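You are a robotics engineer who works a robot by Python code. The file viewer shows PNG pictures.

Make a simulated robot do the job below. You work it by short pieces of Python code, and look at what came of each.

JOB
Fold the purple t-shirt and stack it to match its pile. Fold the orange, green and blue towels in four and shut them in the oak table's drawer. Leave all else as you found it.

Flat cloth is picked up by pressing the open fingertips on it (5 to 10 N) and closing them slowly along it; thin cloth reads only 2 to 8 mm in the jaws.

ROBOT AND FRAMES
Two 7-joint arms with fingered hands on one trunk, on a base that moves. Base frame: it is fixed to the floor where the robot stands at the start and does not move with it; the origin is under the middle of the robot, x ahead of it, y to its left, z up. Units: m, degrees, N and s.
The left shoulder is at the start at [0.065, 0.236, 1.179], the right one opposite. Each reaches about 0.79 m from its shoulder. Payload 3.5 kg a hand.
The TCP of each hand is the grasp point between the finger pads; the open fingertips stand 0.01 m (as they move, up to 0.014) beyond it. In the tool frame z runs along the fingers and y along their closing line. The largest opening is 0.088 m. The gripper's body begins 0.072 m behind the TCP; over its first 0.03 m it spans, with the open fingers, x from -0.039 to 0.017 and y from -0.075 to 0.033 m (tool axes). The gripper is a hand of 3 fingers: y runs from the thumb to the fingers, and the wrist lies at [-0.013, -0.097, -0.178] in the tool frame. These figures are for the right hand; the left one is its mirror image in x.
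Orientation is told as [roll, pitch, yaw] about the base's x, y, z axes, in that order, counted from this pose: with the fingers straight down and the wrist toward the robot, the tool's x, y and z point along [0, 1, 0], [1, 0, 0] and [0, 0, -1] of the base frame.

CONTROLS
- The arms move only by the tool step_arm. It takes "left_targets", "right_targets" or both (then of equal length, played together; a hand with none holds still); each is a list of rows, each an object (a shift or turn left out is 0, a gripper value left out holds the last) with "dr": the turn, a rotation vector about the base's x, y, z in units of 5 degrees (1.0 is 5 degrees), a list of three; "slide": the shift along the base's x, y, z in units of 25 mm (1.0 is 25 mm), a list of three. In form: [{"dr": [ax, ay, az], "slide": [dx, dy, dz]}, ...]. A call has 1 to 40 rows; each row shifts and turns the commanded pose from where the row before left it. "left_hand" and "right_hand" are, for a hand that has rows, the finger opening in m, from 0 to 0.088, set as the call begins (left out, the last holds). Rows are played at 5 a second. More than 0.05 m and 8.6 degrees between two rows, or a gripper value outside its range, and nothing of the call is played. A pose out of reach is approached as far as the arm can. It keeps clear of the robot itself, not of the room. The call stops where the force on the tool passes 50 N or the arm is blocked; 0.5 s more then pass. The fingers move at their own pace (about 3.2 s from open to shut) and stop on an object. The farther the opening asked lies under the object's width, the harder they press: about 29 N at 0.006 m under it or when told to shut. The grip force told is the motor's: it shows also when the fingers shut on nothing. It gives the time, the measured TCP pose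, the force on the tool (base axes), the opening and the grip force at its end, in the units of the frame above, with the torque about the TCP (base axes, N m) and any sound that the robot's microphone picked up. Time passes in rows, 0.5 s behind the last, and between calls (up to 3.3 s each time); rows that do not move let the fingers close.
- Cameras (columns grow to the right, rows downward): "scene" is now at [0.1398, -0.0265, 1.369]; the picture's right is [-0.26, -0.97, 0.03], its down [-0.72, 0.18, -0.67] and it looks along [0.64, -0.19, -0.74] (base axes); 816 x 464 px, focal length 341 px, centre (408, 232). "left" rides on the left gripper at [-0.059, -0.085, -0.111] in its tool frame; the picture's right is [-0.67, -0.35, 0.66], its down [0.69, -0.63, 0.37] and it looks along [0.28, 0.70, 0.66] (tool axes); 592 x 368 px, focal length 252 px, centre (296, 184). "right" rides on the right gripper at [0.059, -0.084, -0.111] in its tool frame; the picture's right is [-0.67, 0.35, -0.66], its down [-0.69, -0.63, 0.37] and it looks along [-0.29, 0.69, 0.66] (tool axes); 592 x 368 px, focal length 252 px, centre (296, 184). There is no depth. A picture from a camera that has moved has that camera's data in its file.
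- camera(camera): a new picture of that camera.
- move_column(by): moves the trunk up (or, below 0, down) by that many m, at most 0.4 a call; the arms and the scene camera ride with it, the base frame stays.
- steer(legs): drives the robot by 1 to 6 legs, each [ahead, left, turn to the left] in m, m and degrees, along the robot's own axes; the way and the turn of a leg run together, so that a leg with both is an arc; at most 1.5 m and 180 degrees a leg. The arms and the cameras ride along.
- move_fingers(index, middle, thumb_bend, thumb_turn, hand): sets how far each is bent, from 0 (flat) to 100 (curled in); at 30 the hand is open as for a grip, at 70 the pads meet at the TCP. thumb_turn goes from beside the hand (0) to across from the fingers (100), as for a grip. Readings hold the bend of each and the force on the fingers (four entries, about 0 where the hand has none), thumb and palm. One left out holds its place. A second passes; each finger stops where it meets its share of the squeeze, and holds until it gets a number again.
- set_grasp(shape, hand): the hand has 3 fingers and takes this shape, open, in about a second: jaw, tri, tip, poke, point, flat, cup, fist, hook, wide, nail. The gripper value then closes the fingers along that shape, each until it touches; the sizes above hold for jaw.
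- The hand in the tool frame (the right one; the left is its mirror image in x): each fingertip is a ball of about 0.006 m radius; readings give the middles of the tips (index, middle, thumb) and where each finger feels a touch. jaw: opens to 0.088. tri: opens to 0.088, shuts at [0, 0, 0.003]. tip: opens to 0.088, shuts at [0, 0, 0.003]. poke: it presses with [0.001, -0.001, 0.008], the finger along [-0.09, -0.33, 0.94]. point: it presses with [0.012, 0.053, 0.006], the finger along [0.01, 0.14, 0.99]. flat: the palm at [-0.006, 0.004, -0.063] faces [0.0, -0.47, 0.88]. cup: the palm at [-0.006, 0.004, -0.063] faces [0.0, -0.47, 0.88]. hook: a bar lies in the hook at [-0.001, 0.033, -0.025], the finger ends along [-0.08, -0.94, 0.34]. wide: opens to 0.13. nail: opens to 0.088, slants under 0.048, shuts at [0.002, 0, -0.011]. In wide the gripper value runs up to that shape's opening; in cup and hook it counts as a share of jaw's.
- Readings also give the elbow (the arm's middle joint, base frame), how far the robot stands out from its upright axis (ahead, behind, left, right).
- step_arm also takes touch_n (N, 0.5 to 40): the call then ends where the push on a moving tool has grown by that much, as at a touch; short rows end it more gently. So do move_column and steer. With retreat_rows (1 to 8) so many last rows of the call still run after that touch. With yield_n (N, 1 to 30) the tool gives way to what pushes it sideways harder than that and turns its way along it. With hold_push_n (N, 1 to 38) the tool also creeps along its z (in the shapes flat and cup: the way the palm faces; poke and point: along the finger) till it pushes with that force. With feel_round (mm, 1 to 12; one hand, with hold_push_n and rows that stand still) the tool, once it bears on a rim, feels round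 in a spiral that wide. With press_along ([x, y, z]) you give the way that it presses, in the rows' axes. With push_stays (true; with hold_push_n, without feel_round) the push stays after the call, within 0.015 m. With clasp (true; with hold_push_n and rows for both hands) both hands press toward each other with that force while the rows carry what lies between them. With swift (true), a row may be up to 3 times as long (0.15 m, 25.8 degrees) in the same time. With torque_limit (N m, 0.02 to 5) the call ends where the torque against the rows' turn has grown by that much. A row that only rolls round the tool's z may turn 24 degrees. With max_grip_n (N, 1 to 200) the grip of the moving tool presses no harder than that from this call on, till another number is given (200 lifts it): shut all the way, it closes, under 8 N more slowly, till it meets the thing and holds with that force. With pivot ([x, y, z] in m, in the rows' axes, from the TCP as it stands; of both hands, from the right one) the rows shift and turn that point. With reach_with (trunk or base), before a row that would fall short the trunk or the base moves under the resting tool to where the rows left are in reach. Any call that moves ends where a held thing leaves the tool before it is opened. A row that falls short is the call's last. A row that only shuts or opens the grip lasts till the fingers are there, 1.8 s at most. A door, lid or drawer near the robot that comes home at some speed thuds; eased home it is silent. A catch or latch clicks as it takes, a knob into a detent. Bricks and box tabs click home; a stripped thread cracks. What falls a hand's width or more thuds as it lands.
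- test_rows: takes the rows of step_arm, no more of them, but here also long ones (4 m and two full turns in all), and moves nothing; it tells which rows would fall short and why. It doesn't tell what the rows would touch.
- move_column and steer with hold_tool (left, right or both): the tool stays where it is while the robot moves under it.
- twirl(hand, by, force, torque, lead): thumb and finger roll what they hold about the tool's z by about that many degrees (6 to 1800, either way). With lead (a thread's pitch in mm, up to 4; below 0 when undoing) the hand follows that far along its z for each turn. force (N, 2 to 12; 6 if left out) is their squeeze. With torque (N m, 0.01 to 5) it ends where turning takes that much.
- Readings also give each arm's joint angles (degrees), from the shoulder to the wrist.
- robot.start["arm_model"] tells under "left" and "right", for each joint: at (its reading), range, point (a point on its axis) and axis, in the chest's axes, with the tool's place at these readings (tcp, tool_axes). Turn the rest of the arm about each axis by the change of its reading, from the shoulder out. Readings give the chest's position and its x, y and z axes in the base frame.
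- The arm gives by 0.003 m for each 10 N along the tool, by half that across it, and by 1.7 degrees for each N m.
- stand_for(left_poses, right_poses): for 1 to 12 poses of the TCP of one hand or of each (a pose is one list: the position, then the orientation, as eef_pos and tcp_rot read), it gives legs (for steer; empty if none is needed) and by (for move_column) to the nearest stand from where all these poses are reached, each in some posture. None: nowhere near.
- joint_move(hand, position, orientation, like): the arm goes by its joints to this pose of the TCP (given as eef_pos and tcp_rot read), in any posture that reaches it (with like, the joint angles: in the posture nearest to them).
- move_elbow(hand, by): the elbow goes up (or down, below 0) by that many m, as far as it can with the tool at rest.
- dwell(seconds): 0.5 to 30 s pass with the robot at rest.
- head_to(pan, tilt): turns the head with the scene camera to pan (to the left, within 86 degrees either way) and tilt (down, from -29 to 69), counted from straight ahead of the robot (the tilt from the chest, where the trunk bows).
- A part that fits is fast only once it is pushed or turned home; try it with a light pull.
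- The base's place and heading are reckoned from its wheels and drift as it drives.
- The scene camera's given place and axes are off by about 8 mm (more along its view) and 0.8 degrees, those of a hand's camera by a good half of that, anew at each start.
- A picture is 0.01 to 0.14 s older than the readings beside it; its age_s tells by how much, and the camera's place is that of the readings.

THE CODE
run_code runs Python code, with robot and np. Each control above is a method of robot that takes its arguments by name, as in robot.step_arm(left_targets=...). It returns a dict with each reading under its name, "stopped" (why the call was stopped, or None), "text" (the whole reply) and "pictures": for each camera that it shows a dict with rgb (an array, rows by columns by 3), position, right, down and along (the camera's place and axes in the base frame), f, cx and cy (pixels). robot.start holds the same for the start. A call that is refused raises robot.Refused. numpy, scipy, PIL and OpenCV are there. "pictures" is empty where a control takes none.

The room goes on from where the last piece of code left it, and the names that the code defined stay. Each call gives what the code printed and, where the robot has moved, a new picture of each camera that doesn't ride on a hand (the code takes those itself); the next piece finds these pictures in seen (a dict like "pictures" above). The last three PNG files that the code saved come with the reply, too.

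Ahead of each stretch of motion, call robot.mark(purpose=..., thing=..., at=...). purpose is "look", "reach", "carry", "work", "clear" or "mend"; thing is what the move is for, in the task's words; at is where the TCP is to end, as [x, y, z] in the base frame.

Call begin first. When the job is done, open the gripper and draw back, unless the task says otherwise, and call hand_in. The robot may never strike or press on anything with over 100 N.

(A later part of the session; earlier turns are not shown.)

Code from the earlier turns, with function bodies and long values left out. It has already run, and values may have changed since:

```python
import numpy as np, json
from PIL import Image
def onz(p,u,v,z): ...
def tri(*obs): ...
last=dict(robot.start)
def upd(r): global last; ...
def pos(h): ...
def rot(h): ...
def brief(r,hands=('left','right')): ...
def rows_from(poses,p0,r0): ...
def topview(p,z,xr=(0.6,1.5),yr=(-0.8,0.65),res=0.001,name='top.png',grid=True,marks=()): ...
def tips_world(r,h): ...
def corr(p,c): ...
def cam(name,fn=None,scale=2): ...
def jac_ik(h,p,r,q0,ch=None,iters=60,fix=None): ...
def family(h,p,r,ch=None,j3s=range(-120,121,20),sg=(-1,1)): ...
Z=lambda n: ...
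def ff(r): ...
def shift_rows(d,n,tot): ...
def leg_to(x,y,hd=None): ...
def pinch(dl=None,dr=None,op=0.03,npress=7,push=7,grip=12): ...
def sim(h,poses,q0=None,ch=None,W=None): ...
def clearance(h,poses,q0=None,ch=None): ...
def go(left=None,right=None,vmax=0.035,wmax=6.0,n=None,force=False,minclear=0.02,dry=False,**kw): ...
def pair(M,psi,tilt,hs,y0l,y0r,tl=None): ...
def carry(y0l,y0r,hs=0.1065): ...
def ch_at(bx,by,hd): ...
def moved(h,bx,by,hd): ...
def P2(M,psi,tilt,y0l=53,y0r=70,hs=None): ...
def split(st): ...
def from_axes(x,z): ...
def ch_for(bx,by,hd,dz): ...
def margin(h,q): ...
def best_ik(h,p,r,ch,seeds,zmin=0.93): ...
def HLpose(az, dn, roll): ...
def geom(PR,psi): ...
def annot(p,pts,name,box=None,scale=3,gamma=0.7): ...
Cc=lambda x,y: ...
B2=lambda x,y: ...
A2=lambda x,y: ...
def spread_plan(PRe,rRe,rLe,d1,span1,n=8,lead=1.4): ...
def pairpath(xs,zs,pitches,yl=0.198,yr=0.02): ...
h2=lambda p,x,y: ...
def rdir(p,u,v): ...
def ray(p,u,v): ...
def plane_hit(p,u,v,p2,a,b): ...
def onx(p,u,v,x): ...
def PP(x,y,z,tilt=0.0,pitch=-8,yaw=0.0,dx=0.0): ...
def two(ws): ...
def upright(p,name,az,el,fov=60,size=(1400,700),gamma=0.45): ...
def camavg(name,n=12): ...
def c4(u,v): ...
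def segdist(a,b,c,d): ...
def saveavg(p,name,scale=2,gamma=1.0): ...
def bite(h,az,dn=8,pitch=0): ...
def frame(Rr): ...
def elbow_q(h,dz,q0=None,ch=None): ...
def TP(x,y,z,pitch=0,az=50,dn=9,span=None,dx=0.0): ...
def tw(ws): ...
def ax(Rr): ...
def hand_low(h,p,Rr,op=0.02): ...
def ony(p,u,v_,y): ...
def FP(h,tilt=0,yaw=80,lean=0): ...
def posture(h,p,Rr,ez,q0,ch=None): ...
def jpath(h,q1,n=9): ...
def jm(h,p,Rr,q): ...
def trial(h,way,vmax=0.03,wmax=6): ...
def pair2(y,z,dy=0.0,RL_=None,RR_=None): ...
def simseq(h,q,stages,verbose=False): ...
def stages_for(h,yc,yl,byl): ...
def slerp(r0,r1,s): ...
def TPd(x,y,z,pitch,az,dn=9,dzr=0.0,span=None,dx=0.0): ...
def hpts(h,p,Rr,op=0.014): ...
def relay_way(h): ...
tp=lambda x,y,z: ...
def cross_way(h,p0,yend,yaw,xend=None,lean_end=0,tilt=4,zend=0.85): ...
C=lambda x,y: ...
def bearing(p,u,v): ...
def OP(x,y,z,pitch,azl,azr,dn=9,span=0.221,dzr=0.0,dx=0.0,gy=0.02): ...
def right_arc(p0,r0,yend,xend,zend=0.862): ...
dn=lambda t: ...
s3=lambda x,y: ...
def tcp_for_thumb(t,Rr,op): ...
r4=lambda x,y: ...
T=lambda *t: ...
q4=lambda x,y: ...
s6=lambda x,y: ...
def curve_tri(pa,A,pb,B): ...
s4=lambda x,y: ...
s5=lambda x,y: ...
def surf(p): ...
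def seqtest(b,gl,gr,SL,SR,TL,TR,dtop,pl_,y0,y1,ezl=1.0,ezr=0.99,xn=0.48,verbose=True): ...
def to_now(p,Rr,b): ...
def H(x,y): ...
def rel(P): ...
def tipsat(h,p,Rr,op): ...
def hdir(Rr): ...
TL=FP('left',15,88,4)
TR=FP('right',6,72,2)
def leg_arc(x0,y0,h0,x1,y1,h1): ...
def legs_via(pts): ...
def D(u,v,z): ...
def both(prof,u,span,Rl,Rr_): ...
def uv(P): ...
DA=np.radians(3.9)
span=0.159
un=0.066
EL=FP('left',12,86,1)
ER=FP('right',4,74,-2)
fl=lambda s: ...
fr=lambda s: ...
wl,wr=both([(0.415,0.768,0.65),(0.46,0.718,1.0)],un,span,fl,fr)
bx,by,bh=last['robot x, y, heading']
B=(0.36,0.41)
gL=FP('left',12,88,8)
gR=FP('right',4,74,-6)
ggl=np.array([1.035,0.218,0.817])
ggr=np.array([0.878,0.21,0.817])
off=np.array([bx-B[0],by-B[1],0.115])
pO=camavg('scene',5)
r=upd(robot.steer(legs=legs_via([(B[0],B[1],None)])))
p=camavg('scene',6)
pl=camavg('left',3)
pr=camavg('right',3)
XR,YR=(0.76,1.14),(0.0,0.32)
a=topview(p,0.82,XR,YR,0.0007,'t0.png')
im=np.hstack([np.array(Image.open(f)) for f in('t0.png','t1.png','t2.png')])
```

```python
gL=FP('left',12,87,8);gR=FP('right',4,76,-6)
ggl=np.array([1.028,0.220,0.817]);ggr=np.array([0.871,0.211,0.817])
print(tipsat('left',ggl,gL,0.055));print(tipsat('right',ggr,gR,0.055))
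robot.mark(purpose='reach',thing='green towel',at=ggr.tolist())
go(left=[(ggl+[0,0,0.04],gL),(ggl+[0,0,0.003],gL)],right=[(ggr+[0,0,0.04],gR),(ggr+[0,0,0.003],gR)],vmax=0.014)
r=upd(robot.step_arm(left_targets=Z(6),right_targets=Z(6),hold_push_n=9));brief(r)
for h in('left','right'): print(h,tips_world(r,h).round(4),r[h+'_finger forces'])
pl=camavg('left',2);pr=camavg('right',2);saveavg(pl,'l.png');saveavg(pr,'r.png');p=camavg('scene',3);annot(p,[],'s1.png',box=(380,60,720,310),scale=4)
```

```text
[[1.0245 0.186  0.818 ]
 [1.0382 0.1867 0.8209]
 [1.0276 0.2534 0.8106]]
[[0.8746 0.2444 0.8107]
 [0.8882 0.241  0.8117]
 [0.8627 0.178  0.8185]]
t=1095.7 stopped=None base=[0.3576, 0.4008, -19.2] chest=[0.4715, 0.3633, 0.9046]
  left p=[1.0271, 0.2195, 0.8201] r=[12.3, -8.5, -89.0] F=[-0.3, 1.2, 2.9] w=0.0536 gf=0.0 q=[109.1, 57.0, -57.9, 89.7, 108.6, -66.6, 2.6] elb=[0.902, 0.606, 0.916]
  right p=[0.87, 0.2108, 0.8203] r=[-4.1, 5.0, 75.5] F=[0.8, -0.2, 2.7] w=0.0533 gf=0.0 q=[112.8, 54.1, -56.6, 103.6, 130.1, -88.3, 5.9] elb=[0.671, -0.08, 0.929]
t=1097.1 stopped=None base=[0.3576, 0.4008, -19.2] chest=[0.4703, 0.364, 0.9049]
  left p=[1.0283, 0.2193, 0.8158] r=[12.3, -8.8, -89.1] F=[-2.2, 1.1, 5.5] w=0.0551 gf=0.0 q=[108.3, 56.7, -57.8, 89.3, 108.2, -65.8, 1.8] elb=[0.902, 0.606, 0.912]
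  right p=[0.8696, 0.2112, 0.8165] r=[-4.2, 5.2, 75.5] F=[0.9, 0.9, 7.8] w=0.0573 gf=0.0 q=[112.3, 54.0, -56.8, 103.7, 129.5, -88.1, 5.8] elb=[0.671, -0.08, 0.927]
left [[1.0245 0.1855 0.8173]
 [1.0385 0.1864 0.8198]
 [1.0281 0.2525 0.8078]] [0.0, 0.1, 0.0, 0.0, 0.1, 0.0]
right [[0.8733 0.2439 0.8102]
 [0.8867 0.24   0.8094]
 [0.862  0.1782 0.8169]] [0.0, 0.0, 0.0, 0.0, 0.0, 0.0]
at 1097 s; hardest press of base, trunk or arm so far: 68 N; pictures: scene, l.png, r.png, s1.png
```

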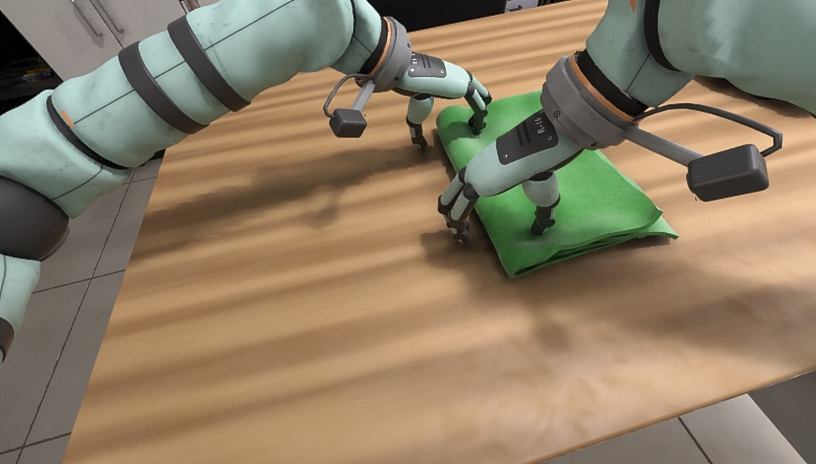

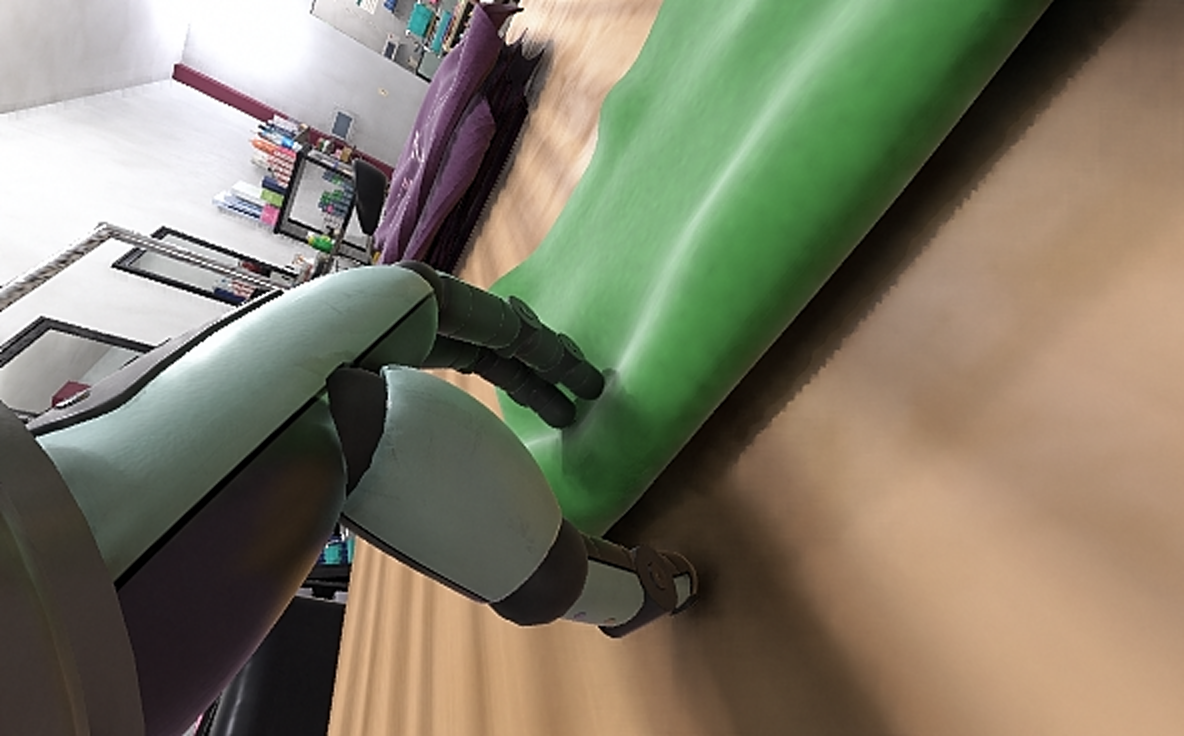

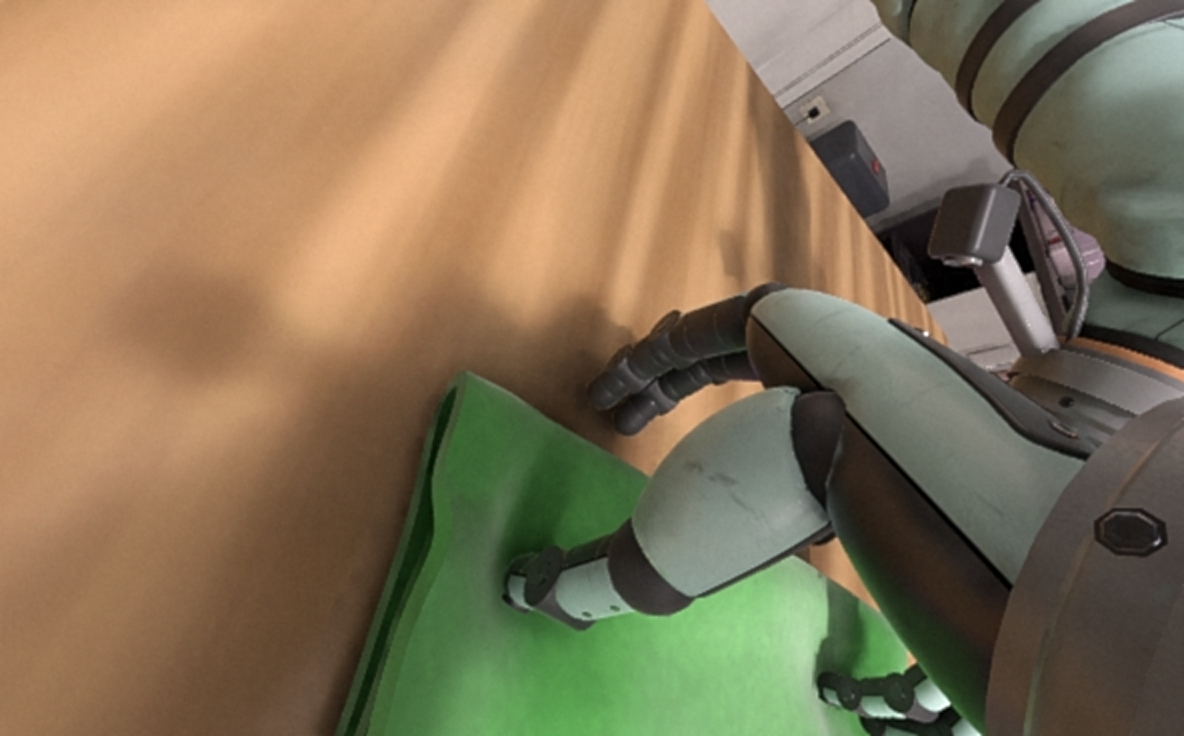

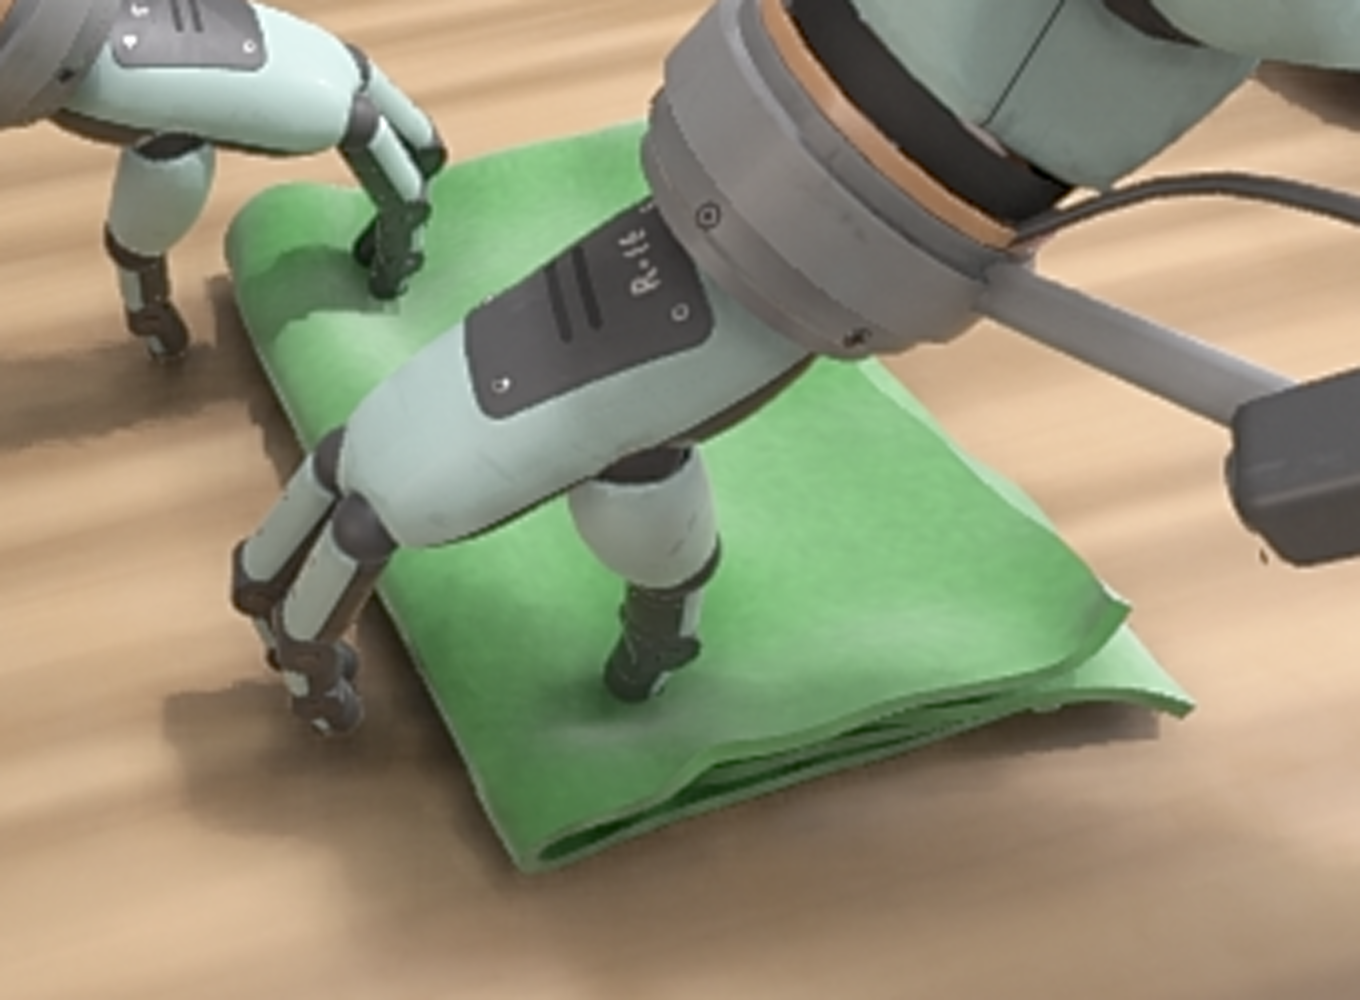

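```python
robot.mark(purpose='work',thing='green towel',at=(ggr+[-0.004,-0.016,0]).tolist())
dl=hdir(gL)*0.016;dr=-hdir(gR)*0.016
r=upd(robot.step_arm(left_targets=shift_rows(dl,9,13),right_targets=shift_rows(dr,9,13),left_hand=0,right_hand=0,hold_push_n=8,max_grip_n=15));brief(r)
for h in('left','right'): print(h,tips_world(r,h).round(4),r[h+'_fingertips'])
GL=pos('left').copy();GR=pos('right').copy()
robot.mark(purpose='carry',thing='green towel',at=(GR+[0,0,0.065]).tolist())
go(left=[(GL+[0,0,0.065],gL)],right=[(GR+[0,0,0.065],gR)],vmax=0.012)
for h in('left','right'): print(h,last[h+'_fingertips'])
pr=camavg('right',3);saveavg(pr,'r.png');p=camavg('scene',5);annot(p,[],'s1.png',box=(400,40,720,310),scale=4)
```

```text
t=1100.2 stopped=None base=[0.3576, 0.4007, -19.2] chest=[0.4696, 0.3638, 0.905]
  left p=[1.027, 0.203, 0.8192] r=[12.3, -8.7, -89.0] F=[-3.7, 1.5, 8.0] w=0.0133 gf=15.1 q=[109.8, 54.0, -58.4, 86.8, 107.4, -66.3, 2.7] elb=[0.904, 0.59, 0.914]
  right p=[0.8665, 0.1954, 0.8179] r=[-4.3, 5.1, 75.5] F=[1.3, 2.2, 9.9] w=0.0052 gf=14.5 q=[111.2, 56.4, -55.8, 104.3, 130.9, -88.7, 4.1] elb=[0.662, -0.09, 0.926]
left [[1.0226 0.1893 0.8173]
 [1.0371 0.1911 0.8192]
 [1.0251 0.2118 0.8161]] [[-0.0054, 0.0132, 0.0029], [0.0093, 0.0119, 0.0039], [-0.0021, -0.0092, 0.0013]]
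right [[0.8643 0.1977 0.8139]
 [0.8762 0.1973 0.8151]
 [0.8637 0.1775 0.8162]] [[0.003, 0.002, 0.0036], [-0.0087, 0.0045, 0.0031], [-0.0015, -0.0178, 0.0034]]
t=1102.3 stopped=None base=[0.3576, 0.4008, -19.2] chest=[0.4718, 0.3629, 0.9044]
  left p=[1.0281, 0.2023, 0.8801] r=[12.2, -8.4, -88.6] F=[-3.8, 0.6, -0.9] w=0.0096 gf=14.2 q=[117.0, 53.6, -57.1, 82.6, 114.1, -73.9, 4.8] elb=[0.901, 0.579, 0.947]
  right p=[0.867, 0.1945, 0.8801] r=[-3.6, 5.0, 75.7] F=[3.6, 0.4, -0.4] w=0.0 gf=14.7 q=[119.6, 56.5, -55.3, 98.9, 140.6, -95.3, 6.6] elb=[0.664, -0.081, 0.964]
left [[-0.0045, 0.0101, 0.0023], [0.0091, 0.0108, 0.0039], [-0.0017, -0.0085, 0.001]]
right [[0.0047, 0.0003, 0.0036], [-0.0106, 0.0006, 0.0051], [-0.0008, -0.0166, 0.0022]]
at 1102 s; hardest press of base, trunk or arm so far: 68 N; pictures: scene, r.png, s1.png
```

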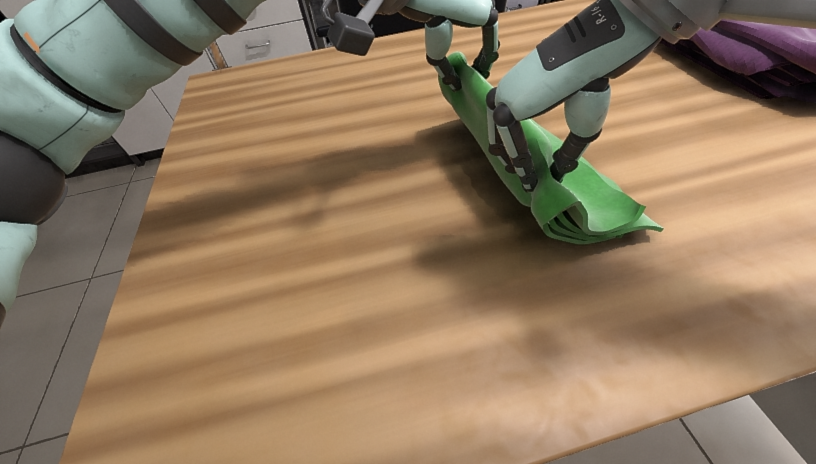

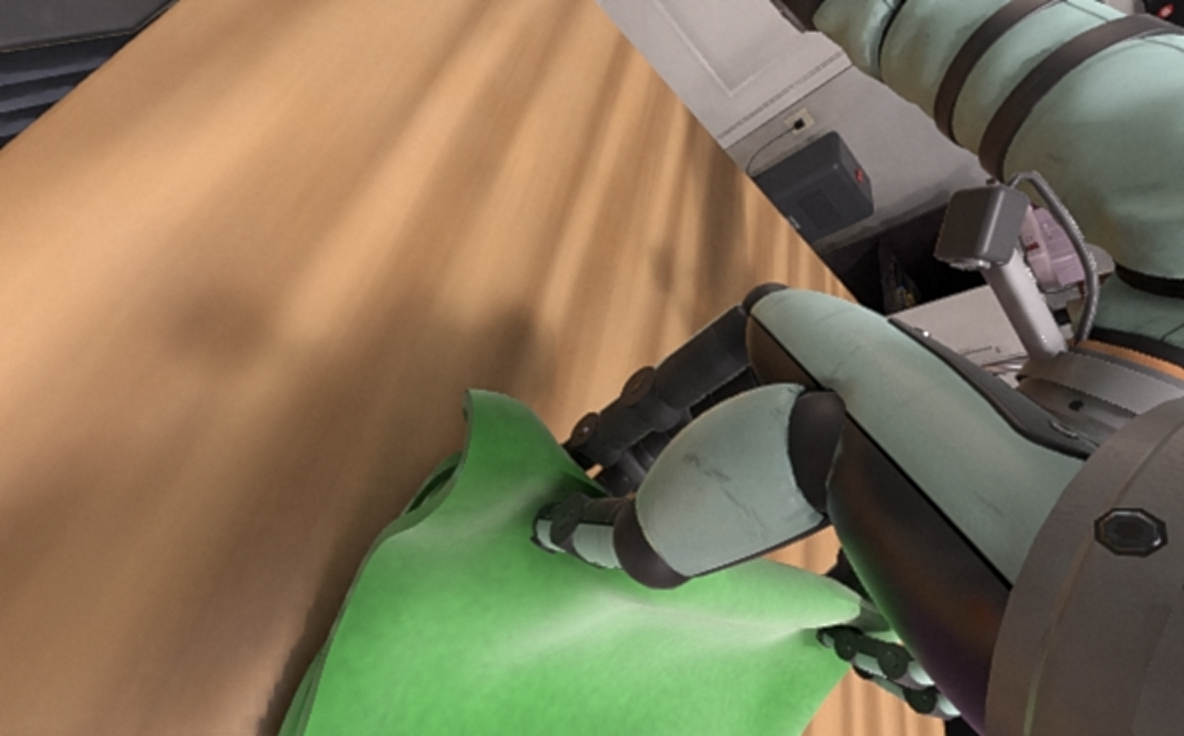

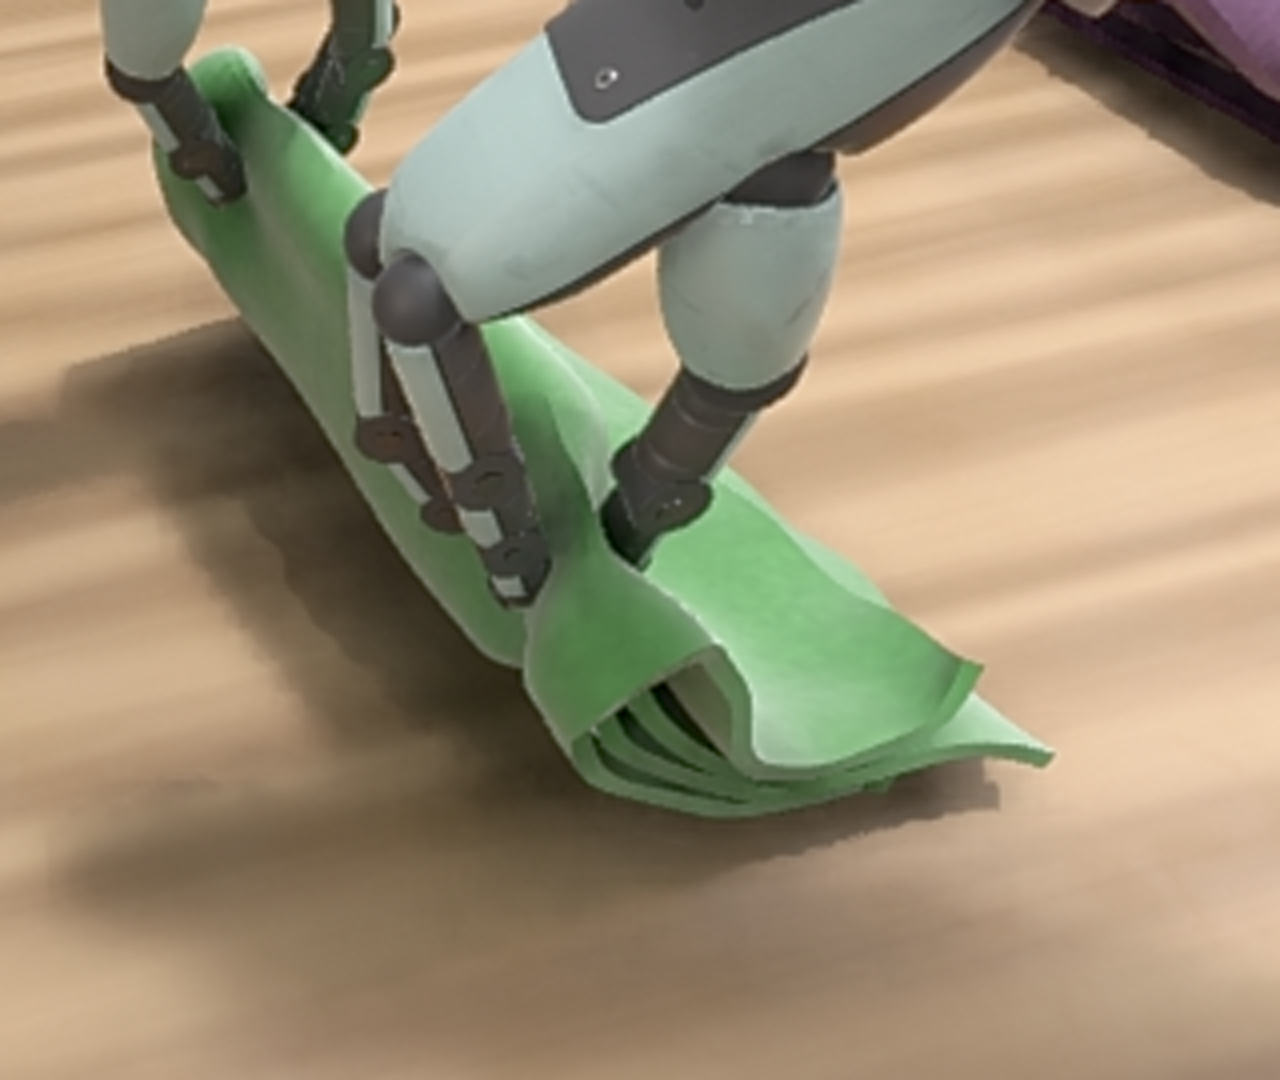

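```python
span=np.linalg.norm(pos('left')-pos('right'))-0.002;print(span)
tr_=GR+[-0.015,-0.015,0.16];tl_=tr_+span*np.array([np.cos(DA),np.sin(DA),0])
robot.mark(purpose='carry',thing='green towel',at=tr_.tolist())
go(left=[(tl_,TL)],right=[(tr_,TR)],vmax=0.014)
pl=camavg('left',2);saveavg(pl,'l.png');pr=camavg('right',4);annot(pr,[],'r.png',box=(100,160,480,368),scale=3.5,gamma=0.7);p=camavg('scene',6);annot(p,[],'s1.png',box=(420,0,710,310),scale=3.5)
```

```text
0.159288716282324
t=1104.7 stopped=None base=[0.3576, 0.4008, -19.2] chest=[0.4714, 0.3626, 0.9045]
  left p=[1.0103, 0.1913, 0.9782] r=[14.9, -4.3, -89.2] F=[-3.7, 1.0, -3.2] w=0.0096 gf=15.1 q=[131.5, 48.4, -58.1, 71.5, 122.7, -88.9, 8.9] elb=[0.885, 0.54, 1.011]
  right p=[0.8511, 0.1798, 0.9778] r=[-5.8, -3.8, 72.3] F=[3.6, -0.2, 0.0] w=0.0 gf=14.6 q=[125.8, 62.1, -49.2, 96.0, 148.7, -96.5, 9.1] elb=[0.638, -0.093, 0.998]
at 1106 s; hardest press of base, trunk or arm so far: 68 N; pictures: scene, l.png, r.png, s1.png
```

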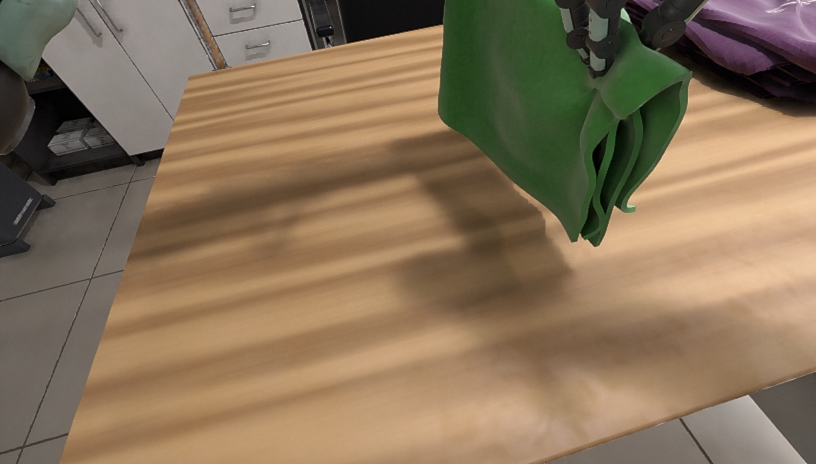

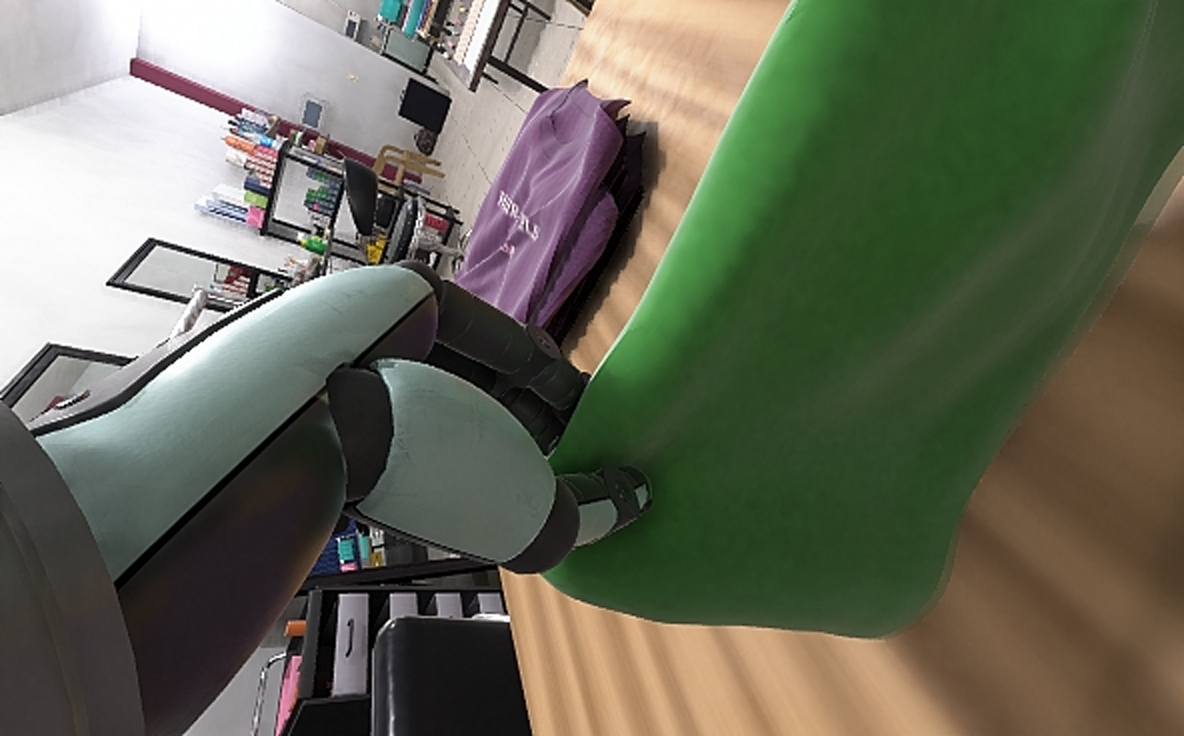

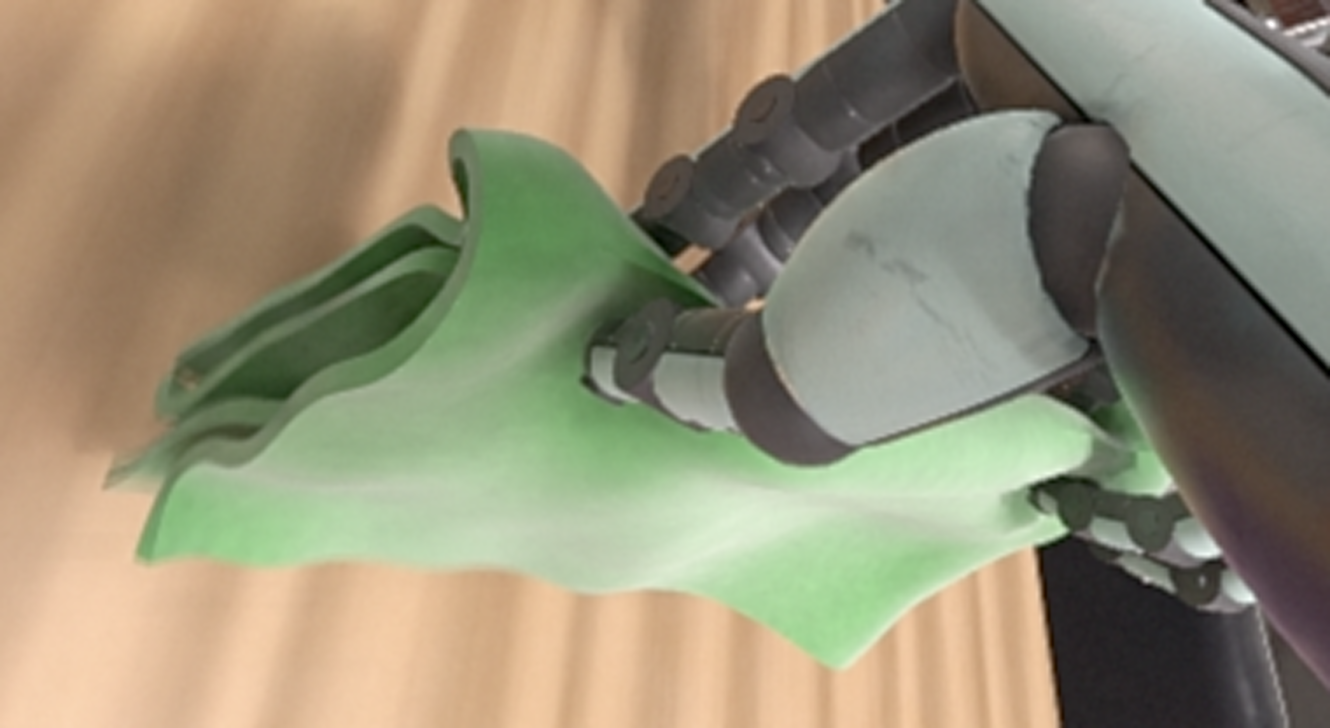

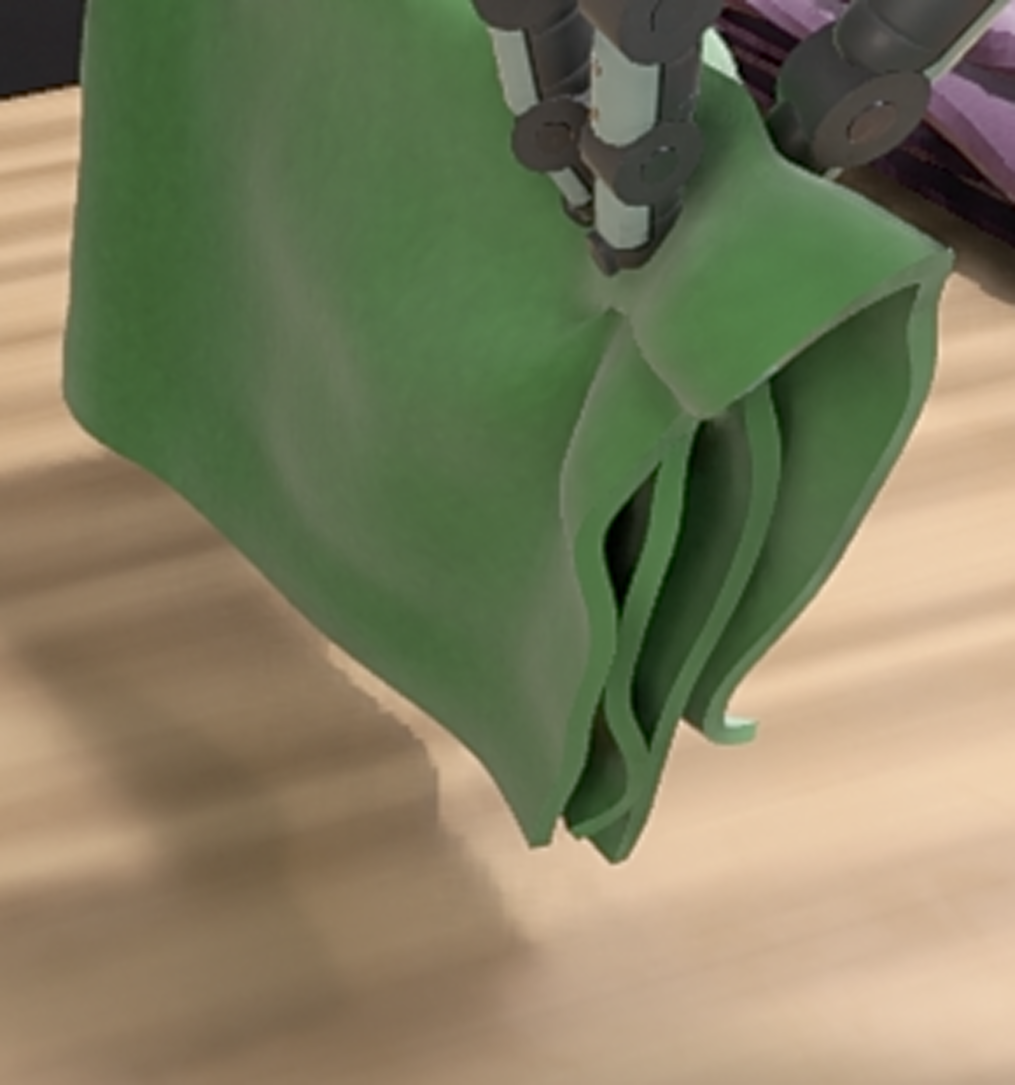

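```python
hang={}
for nm,a,b in [('bottom',(574.3,241.4),(150.3,264.3)),('second',(586,239),(145,278)),('third',(597,246),(130,299)),('top',(635,209),(140,320))]:
    x,e=tri((p,*a),(pr,*b));print(nm,(x-pos('right')).round(3),e)
x,e=tri((p,440,118),h2(pl,915,622));print('bottom far',(x-pos('left')).round(3),e)
robot.mark(purpose='carry',thing='green towel',at=[0.498,-0.27,0.978])
r=upd(robot.steer(legs=legs_via([(0.11,0.22,None),(0.005,-0.06,None)])));brief(r);print([l for l in r['text'].split('\n') if 'lean' in l or 'stop' in l])
p=camavg('scene',5);saveavg(p,'s0.png');pl=camavg('left',3);pr=camavg('right',3);saveavg(pr,'r.png');saveavg(pl,'l.png')
```

```text
bottom [-0.031 -0.007 -0.128] [0.0005, 0.0005]
second [-0.03  -0.017 -0.13 ] [0.0005, 0.0005]
third [-0.03  -0.032 -0.144] [0.0004, 0.0004]
top [-0.029 -0.047 -0.106] [0.0003, 0.0003]
bottom far [ 0.014  0.04  -0.135] [0.0023, 0.0023]
t=1110.4 stopped=None base=[0.0139, -0.0546, -18.5] chest=[0.1246, -0.0935, 0.9045]
  left p=[0.6653, -0.2592, 0.9776] r=[14.8, -4.0, -88.5] F=[-2.6, -1.3, -0.3] w=0.0092 gf=15.6 q=[131.7, 48.2, -58.2, 71.2, 122.8, -89.1, 9.0] elb=[0.536, 0.088, 1.011]
  right p=[0.5067, -0.272, 0.9773] r=[-5.8, -3.7, 72.9] F=[2.5, 1.5, 0.9] w=0.0 gf=15.2 q=[125.8, 62.1, -49.3, 95.9, 148.6, -96.5, 9.0] elb=[0.297, -0.546, 0.998]
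['stops so far: 2']
at 1112 s; hardest press of base, trunk or arm so far: 68 N; pictures: scene, s0.png, r.png, l.png
```

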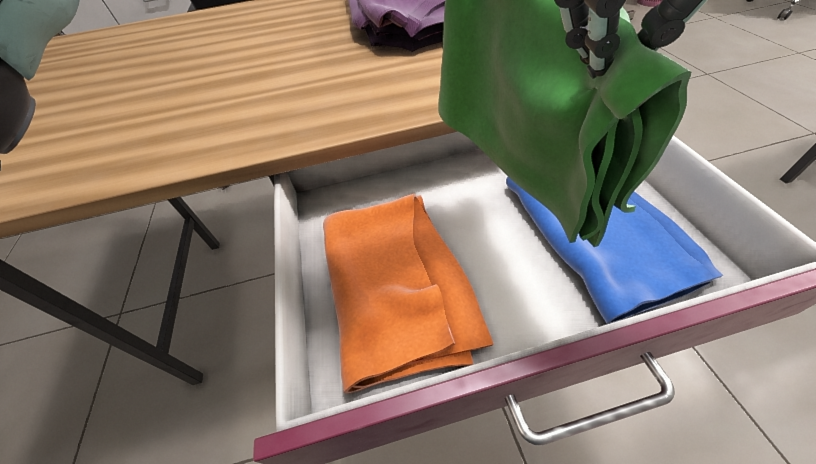

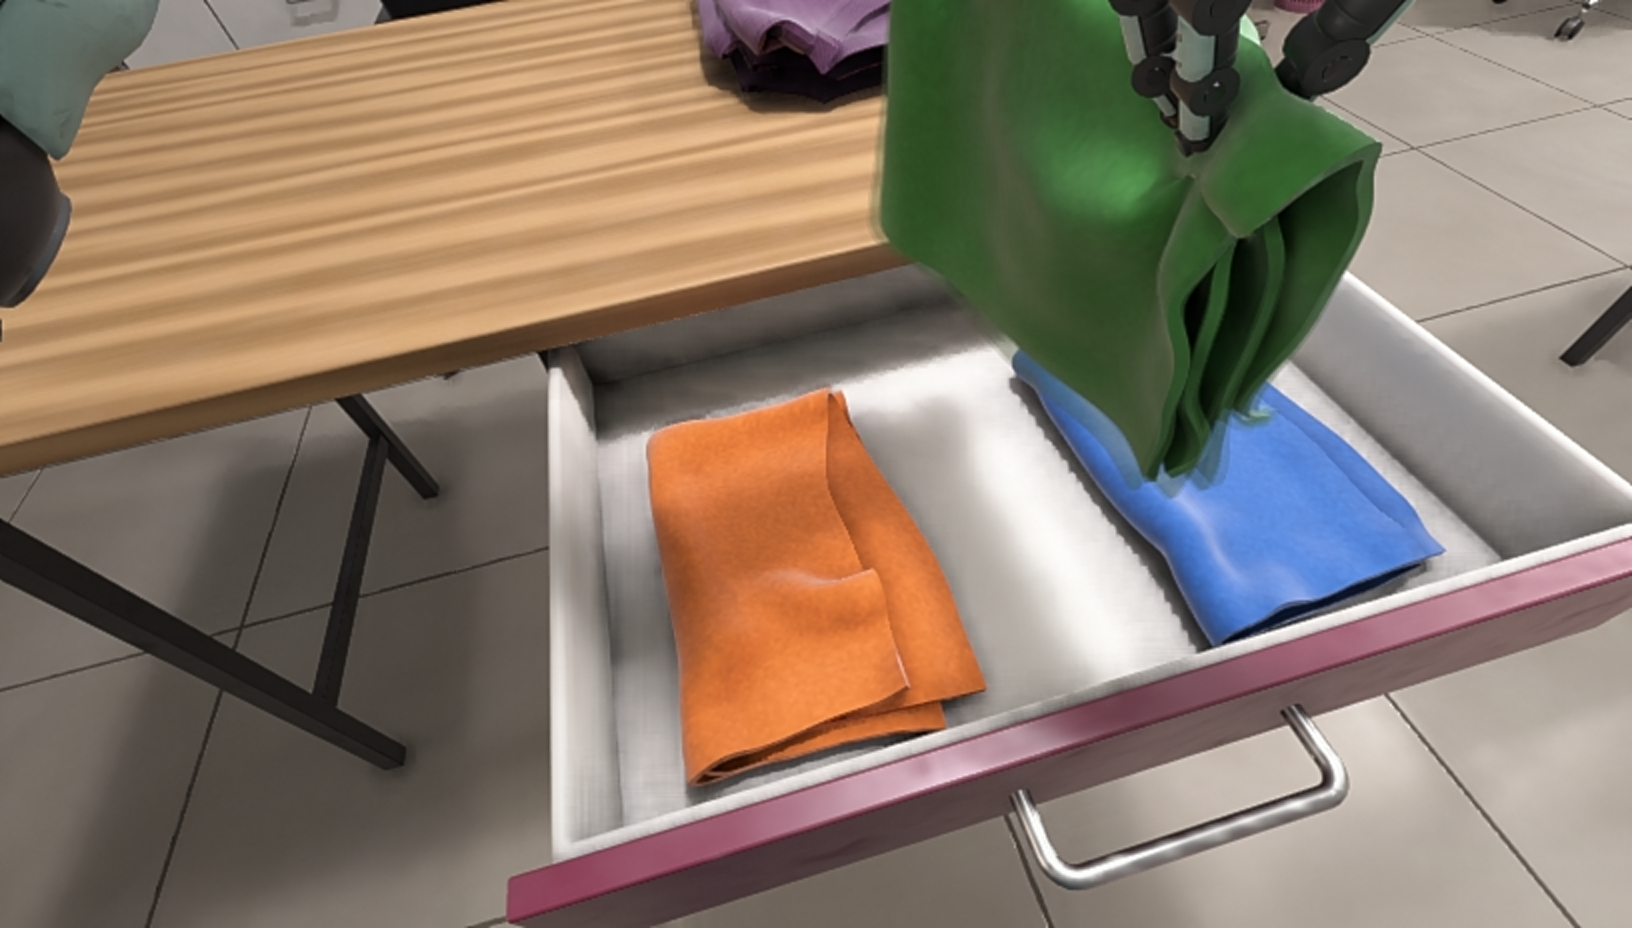

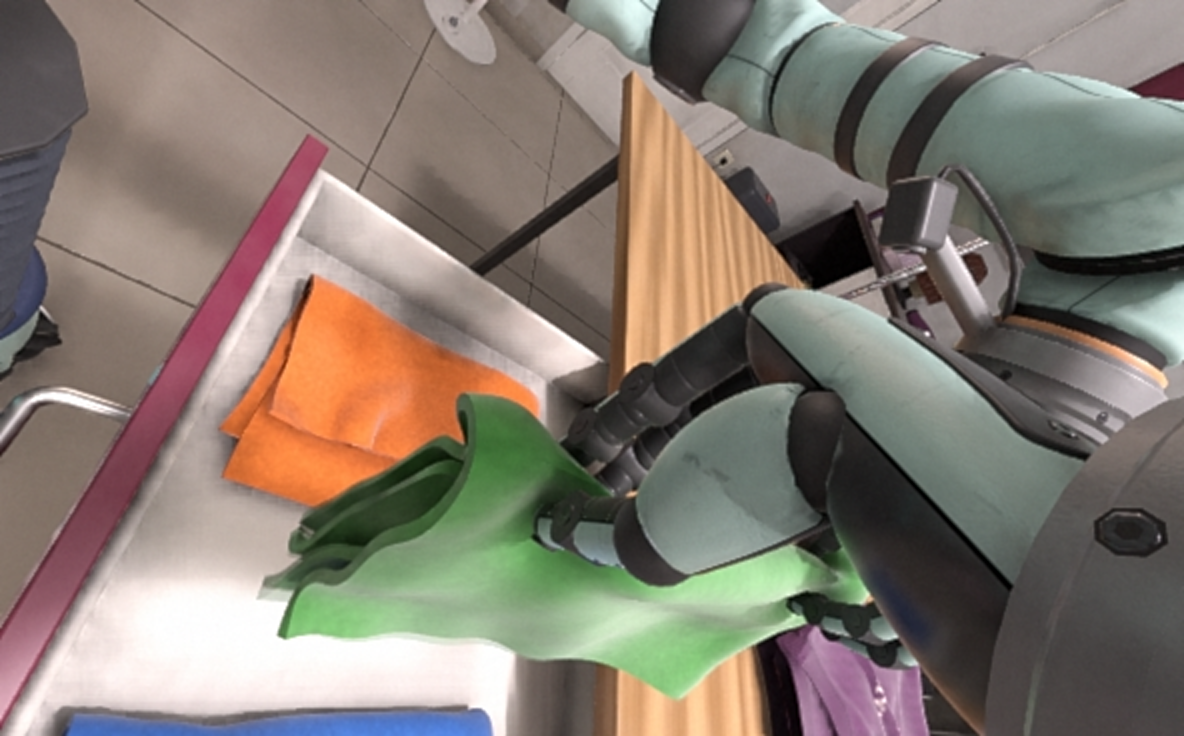

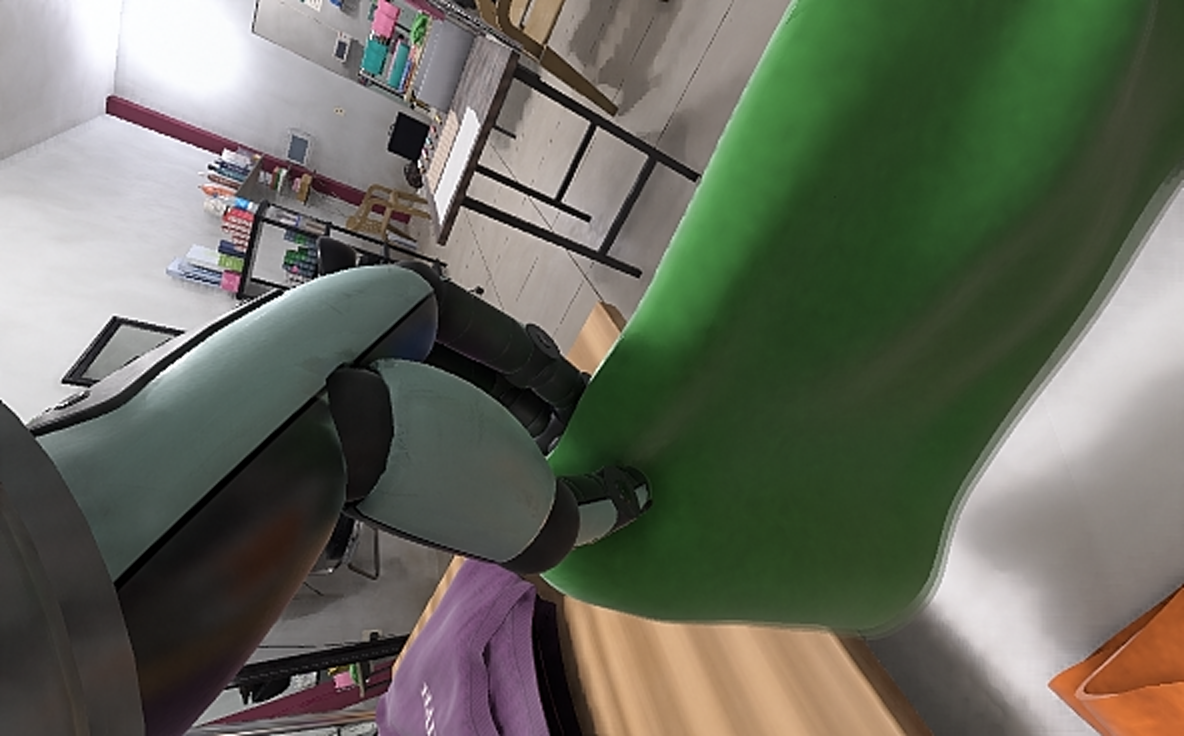

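```python
print('panel corner',tri(h2(p,508,880),h2(pr,329,148)))
print('panel top inner',[onz(p,*H(*x),0.771).round(3) for x in [(508,880),(1100,702),(1630,537)]],[onz(pr,*H(*x),0.771).round(3) for x in [(329,148),(10,715)]])
print('left wall top inner',[onz(p,*H(*x),0.76).round(3) for x in [(560,355),(570,842)]],[onz(pr,*H(*x),0.76).round(3) for x in [(322,177),(600,362)]])
print('right wall top inner',[onz(p,*H(*x),0.76).round(3) for x in [(1342,275),(1630,500)]])
print('table edge',[onz(p,*H(*x),0.802).round(3) for x in [(0,447),(880,240)]])
for nm,pts in (('blue spine',[((1012,365),0.703),((1165,560),0.70),((1212,645),0.697)]),('orange edge',[((985,690),0.695),((925,540),0.695),((845,395),0.70)])):
    print(nm,[onz(p,*H(*x),z).round(3) for x,z in pts])
print('blue by R',[onz(pr,*H(*x),0.705).round(3) for x in [(72,714),(280,717),(480,710)]], 'orange by R',onz(pr,*H(223,477),0.695).round(3))
```

```text
panel corner (array([ 0.4021, -0.0083,  0.7726]), [0.0014, 0.0014])
panel top inner [array([ 0.401, -0.008,  0.771]), array([ 0.422, -0.255,  0.771]), array([ 0.448, -0.518,  0.771])] [array([ 0.403, -0.006,  0.771]), array([ 0.434, -0.35 ,  0.771])]
left wall top inner [array([0.729, 0.   , 0.76 ]), array([ 0.413, -0.028,  0.76 ])] [array([ 0.411, -0.023,  0.76 ]), array([0.72 , 0.004, 0.76 ])]
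right wall top inner [array([ 0.667, -0.536,  0.76 ]), array([ 0.47, -0.55,  0.76])]
table edge [array([0.682, 0.317, 0.802]), array([ 0.737, -0.233,  0.802])]
blue spine [array([ 0.696, -0.324,  0.703]), array([ 0.516, -0.353,  0.7  ]), array([ 0.462, -0.354,  0.697])]
orange edge [array([ 0.463, -0.227,  0.695]), array([ 0.564, -0.221,  0.695]), array([ 0.699, -0.195,  0.7  ])]
blue by R [array([ 0.46 , -0.35 ,  0.705]), array([ 0.553, -0.342,  0.705]), array([ 0.695, -0.323,  0.705])] orange by R [ 0.465 -0.226  0.695]
at 1112 s; hardest press of base, trunk or arm so far: 68 N; pictures: none, as the robot has not moved
```

```python
DO=np.array([0.459,-0.555]);DA=np.radians(5.0)
print(uv(pos('right')),uv(pos('left')))
span=0.158;un=0.062
EL=FP('left',12,85,5);ER=FP('right',4,76,-4)
fl=lambda s:slerp(TL,EL,s);fr=lambda s:slerp(TR,ER,s)
def both2(prof): return [(D(un+np.sqrt(span**2-o**2),v+o,z),fl(s)) for v,z,s,o in prof],[(D(un,v,z),fr(s)) for v,z,s,o in prof]
robot.mark(purpose='carry',thing='green towel',at=D(un,0.365,0.738).tolist())
wl,wr=both2([(0.235,0.925,0.15,-0.008),(0.208,0.864,0.35,-0.018)])
go(left=wl,right=wr,vmax=0.02)
wl,wr=both2([(0.215,0.848,0.35,-0.018),(0.226,0.832,0.35,-0.018),(0.243,0.821,0.35,-0.016),(0.263,0.814,0.35,-0.012),(0.283,0.807,0.35,-0.007),(0.30,0.797,0.35,-0.002)])
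a={'left_targets':rows_from(wl,pos('left'),rot('left')),'right_targets':rows_from(wr,pos('right'),rot('right'))}
r=upd(robot.step_arm(**a));brief(r)
p=camavg('scene',4);annot(p,[],'s1.png',box=(340,100,700,380),scale=4,gamma=0.6);pl=camavg('left',3);annot(pl,[],'l.png',scale=2,gamma=0.7);pr=camavg('right',2);saveavg(pr,'r.png')
```

```text
[0.072 0.278] [0.231 0.277]
t=1115.7 stopped=None base=[0.0139, -0.0544, -18.5] chest=[0.1249, -0.0931, 0.9044]
  left p=[0.661, -0.3453, 0.8624] r=[14.0, -4.9, -88.0] F=[-0.5, 0.9, 1.1] w=0.0092 gf=14.3 q=[122.7, 35.9, -61.4, 68.8, 106.0, -74.3, 8.7] elb=[0.542, 0.032, 0.951]
  right p=[0.5029, -0.3416, 0.8639] r=[-5.1, -1.5, 73.3] F=[0.5, 1.3, 0.2] w=0.0 gf=15.1 q=[105.4, 71.7, -45.6, 105.7, 142.8, -90.6, -4.2] elb=[0.253, -0.594, 0.933]
t=1118.0 stopped=None base=[0.0139, -0.0544, -18.5] chest=[0.1249, -0.0924, 0.9045]
  left p=[0.6524, -0.2385, 0.798] r=[14.0, -4.9, -88.0] F=[-3.1, 1.3, 0.4] w=0.0092 gf=14.4 q=[109.7, 56.1, -61.1, 96.4, 101.4, -67.6, 12.2] elb=[0.553, 0.15, 0.916]
  right p=[0.495, -0.2504, 0.7968] r=[-5.0, -1.5, 73.8] F=[1.2, 0.4, 1.4] w=0.0 gf=14.7 q=[102.4, 61.0, -50.9, 115.7, 123.2, -79.1, 6.3] elb=[0.294, -0.568, 0.898]
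at 1118 s; hardest press of base, trunk or arm so far: 68 N; pictures: scene, s1.png, l.png, r.png
```

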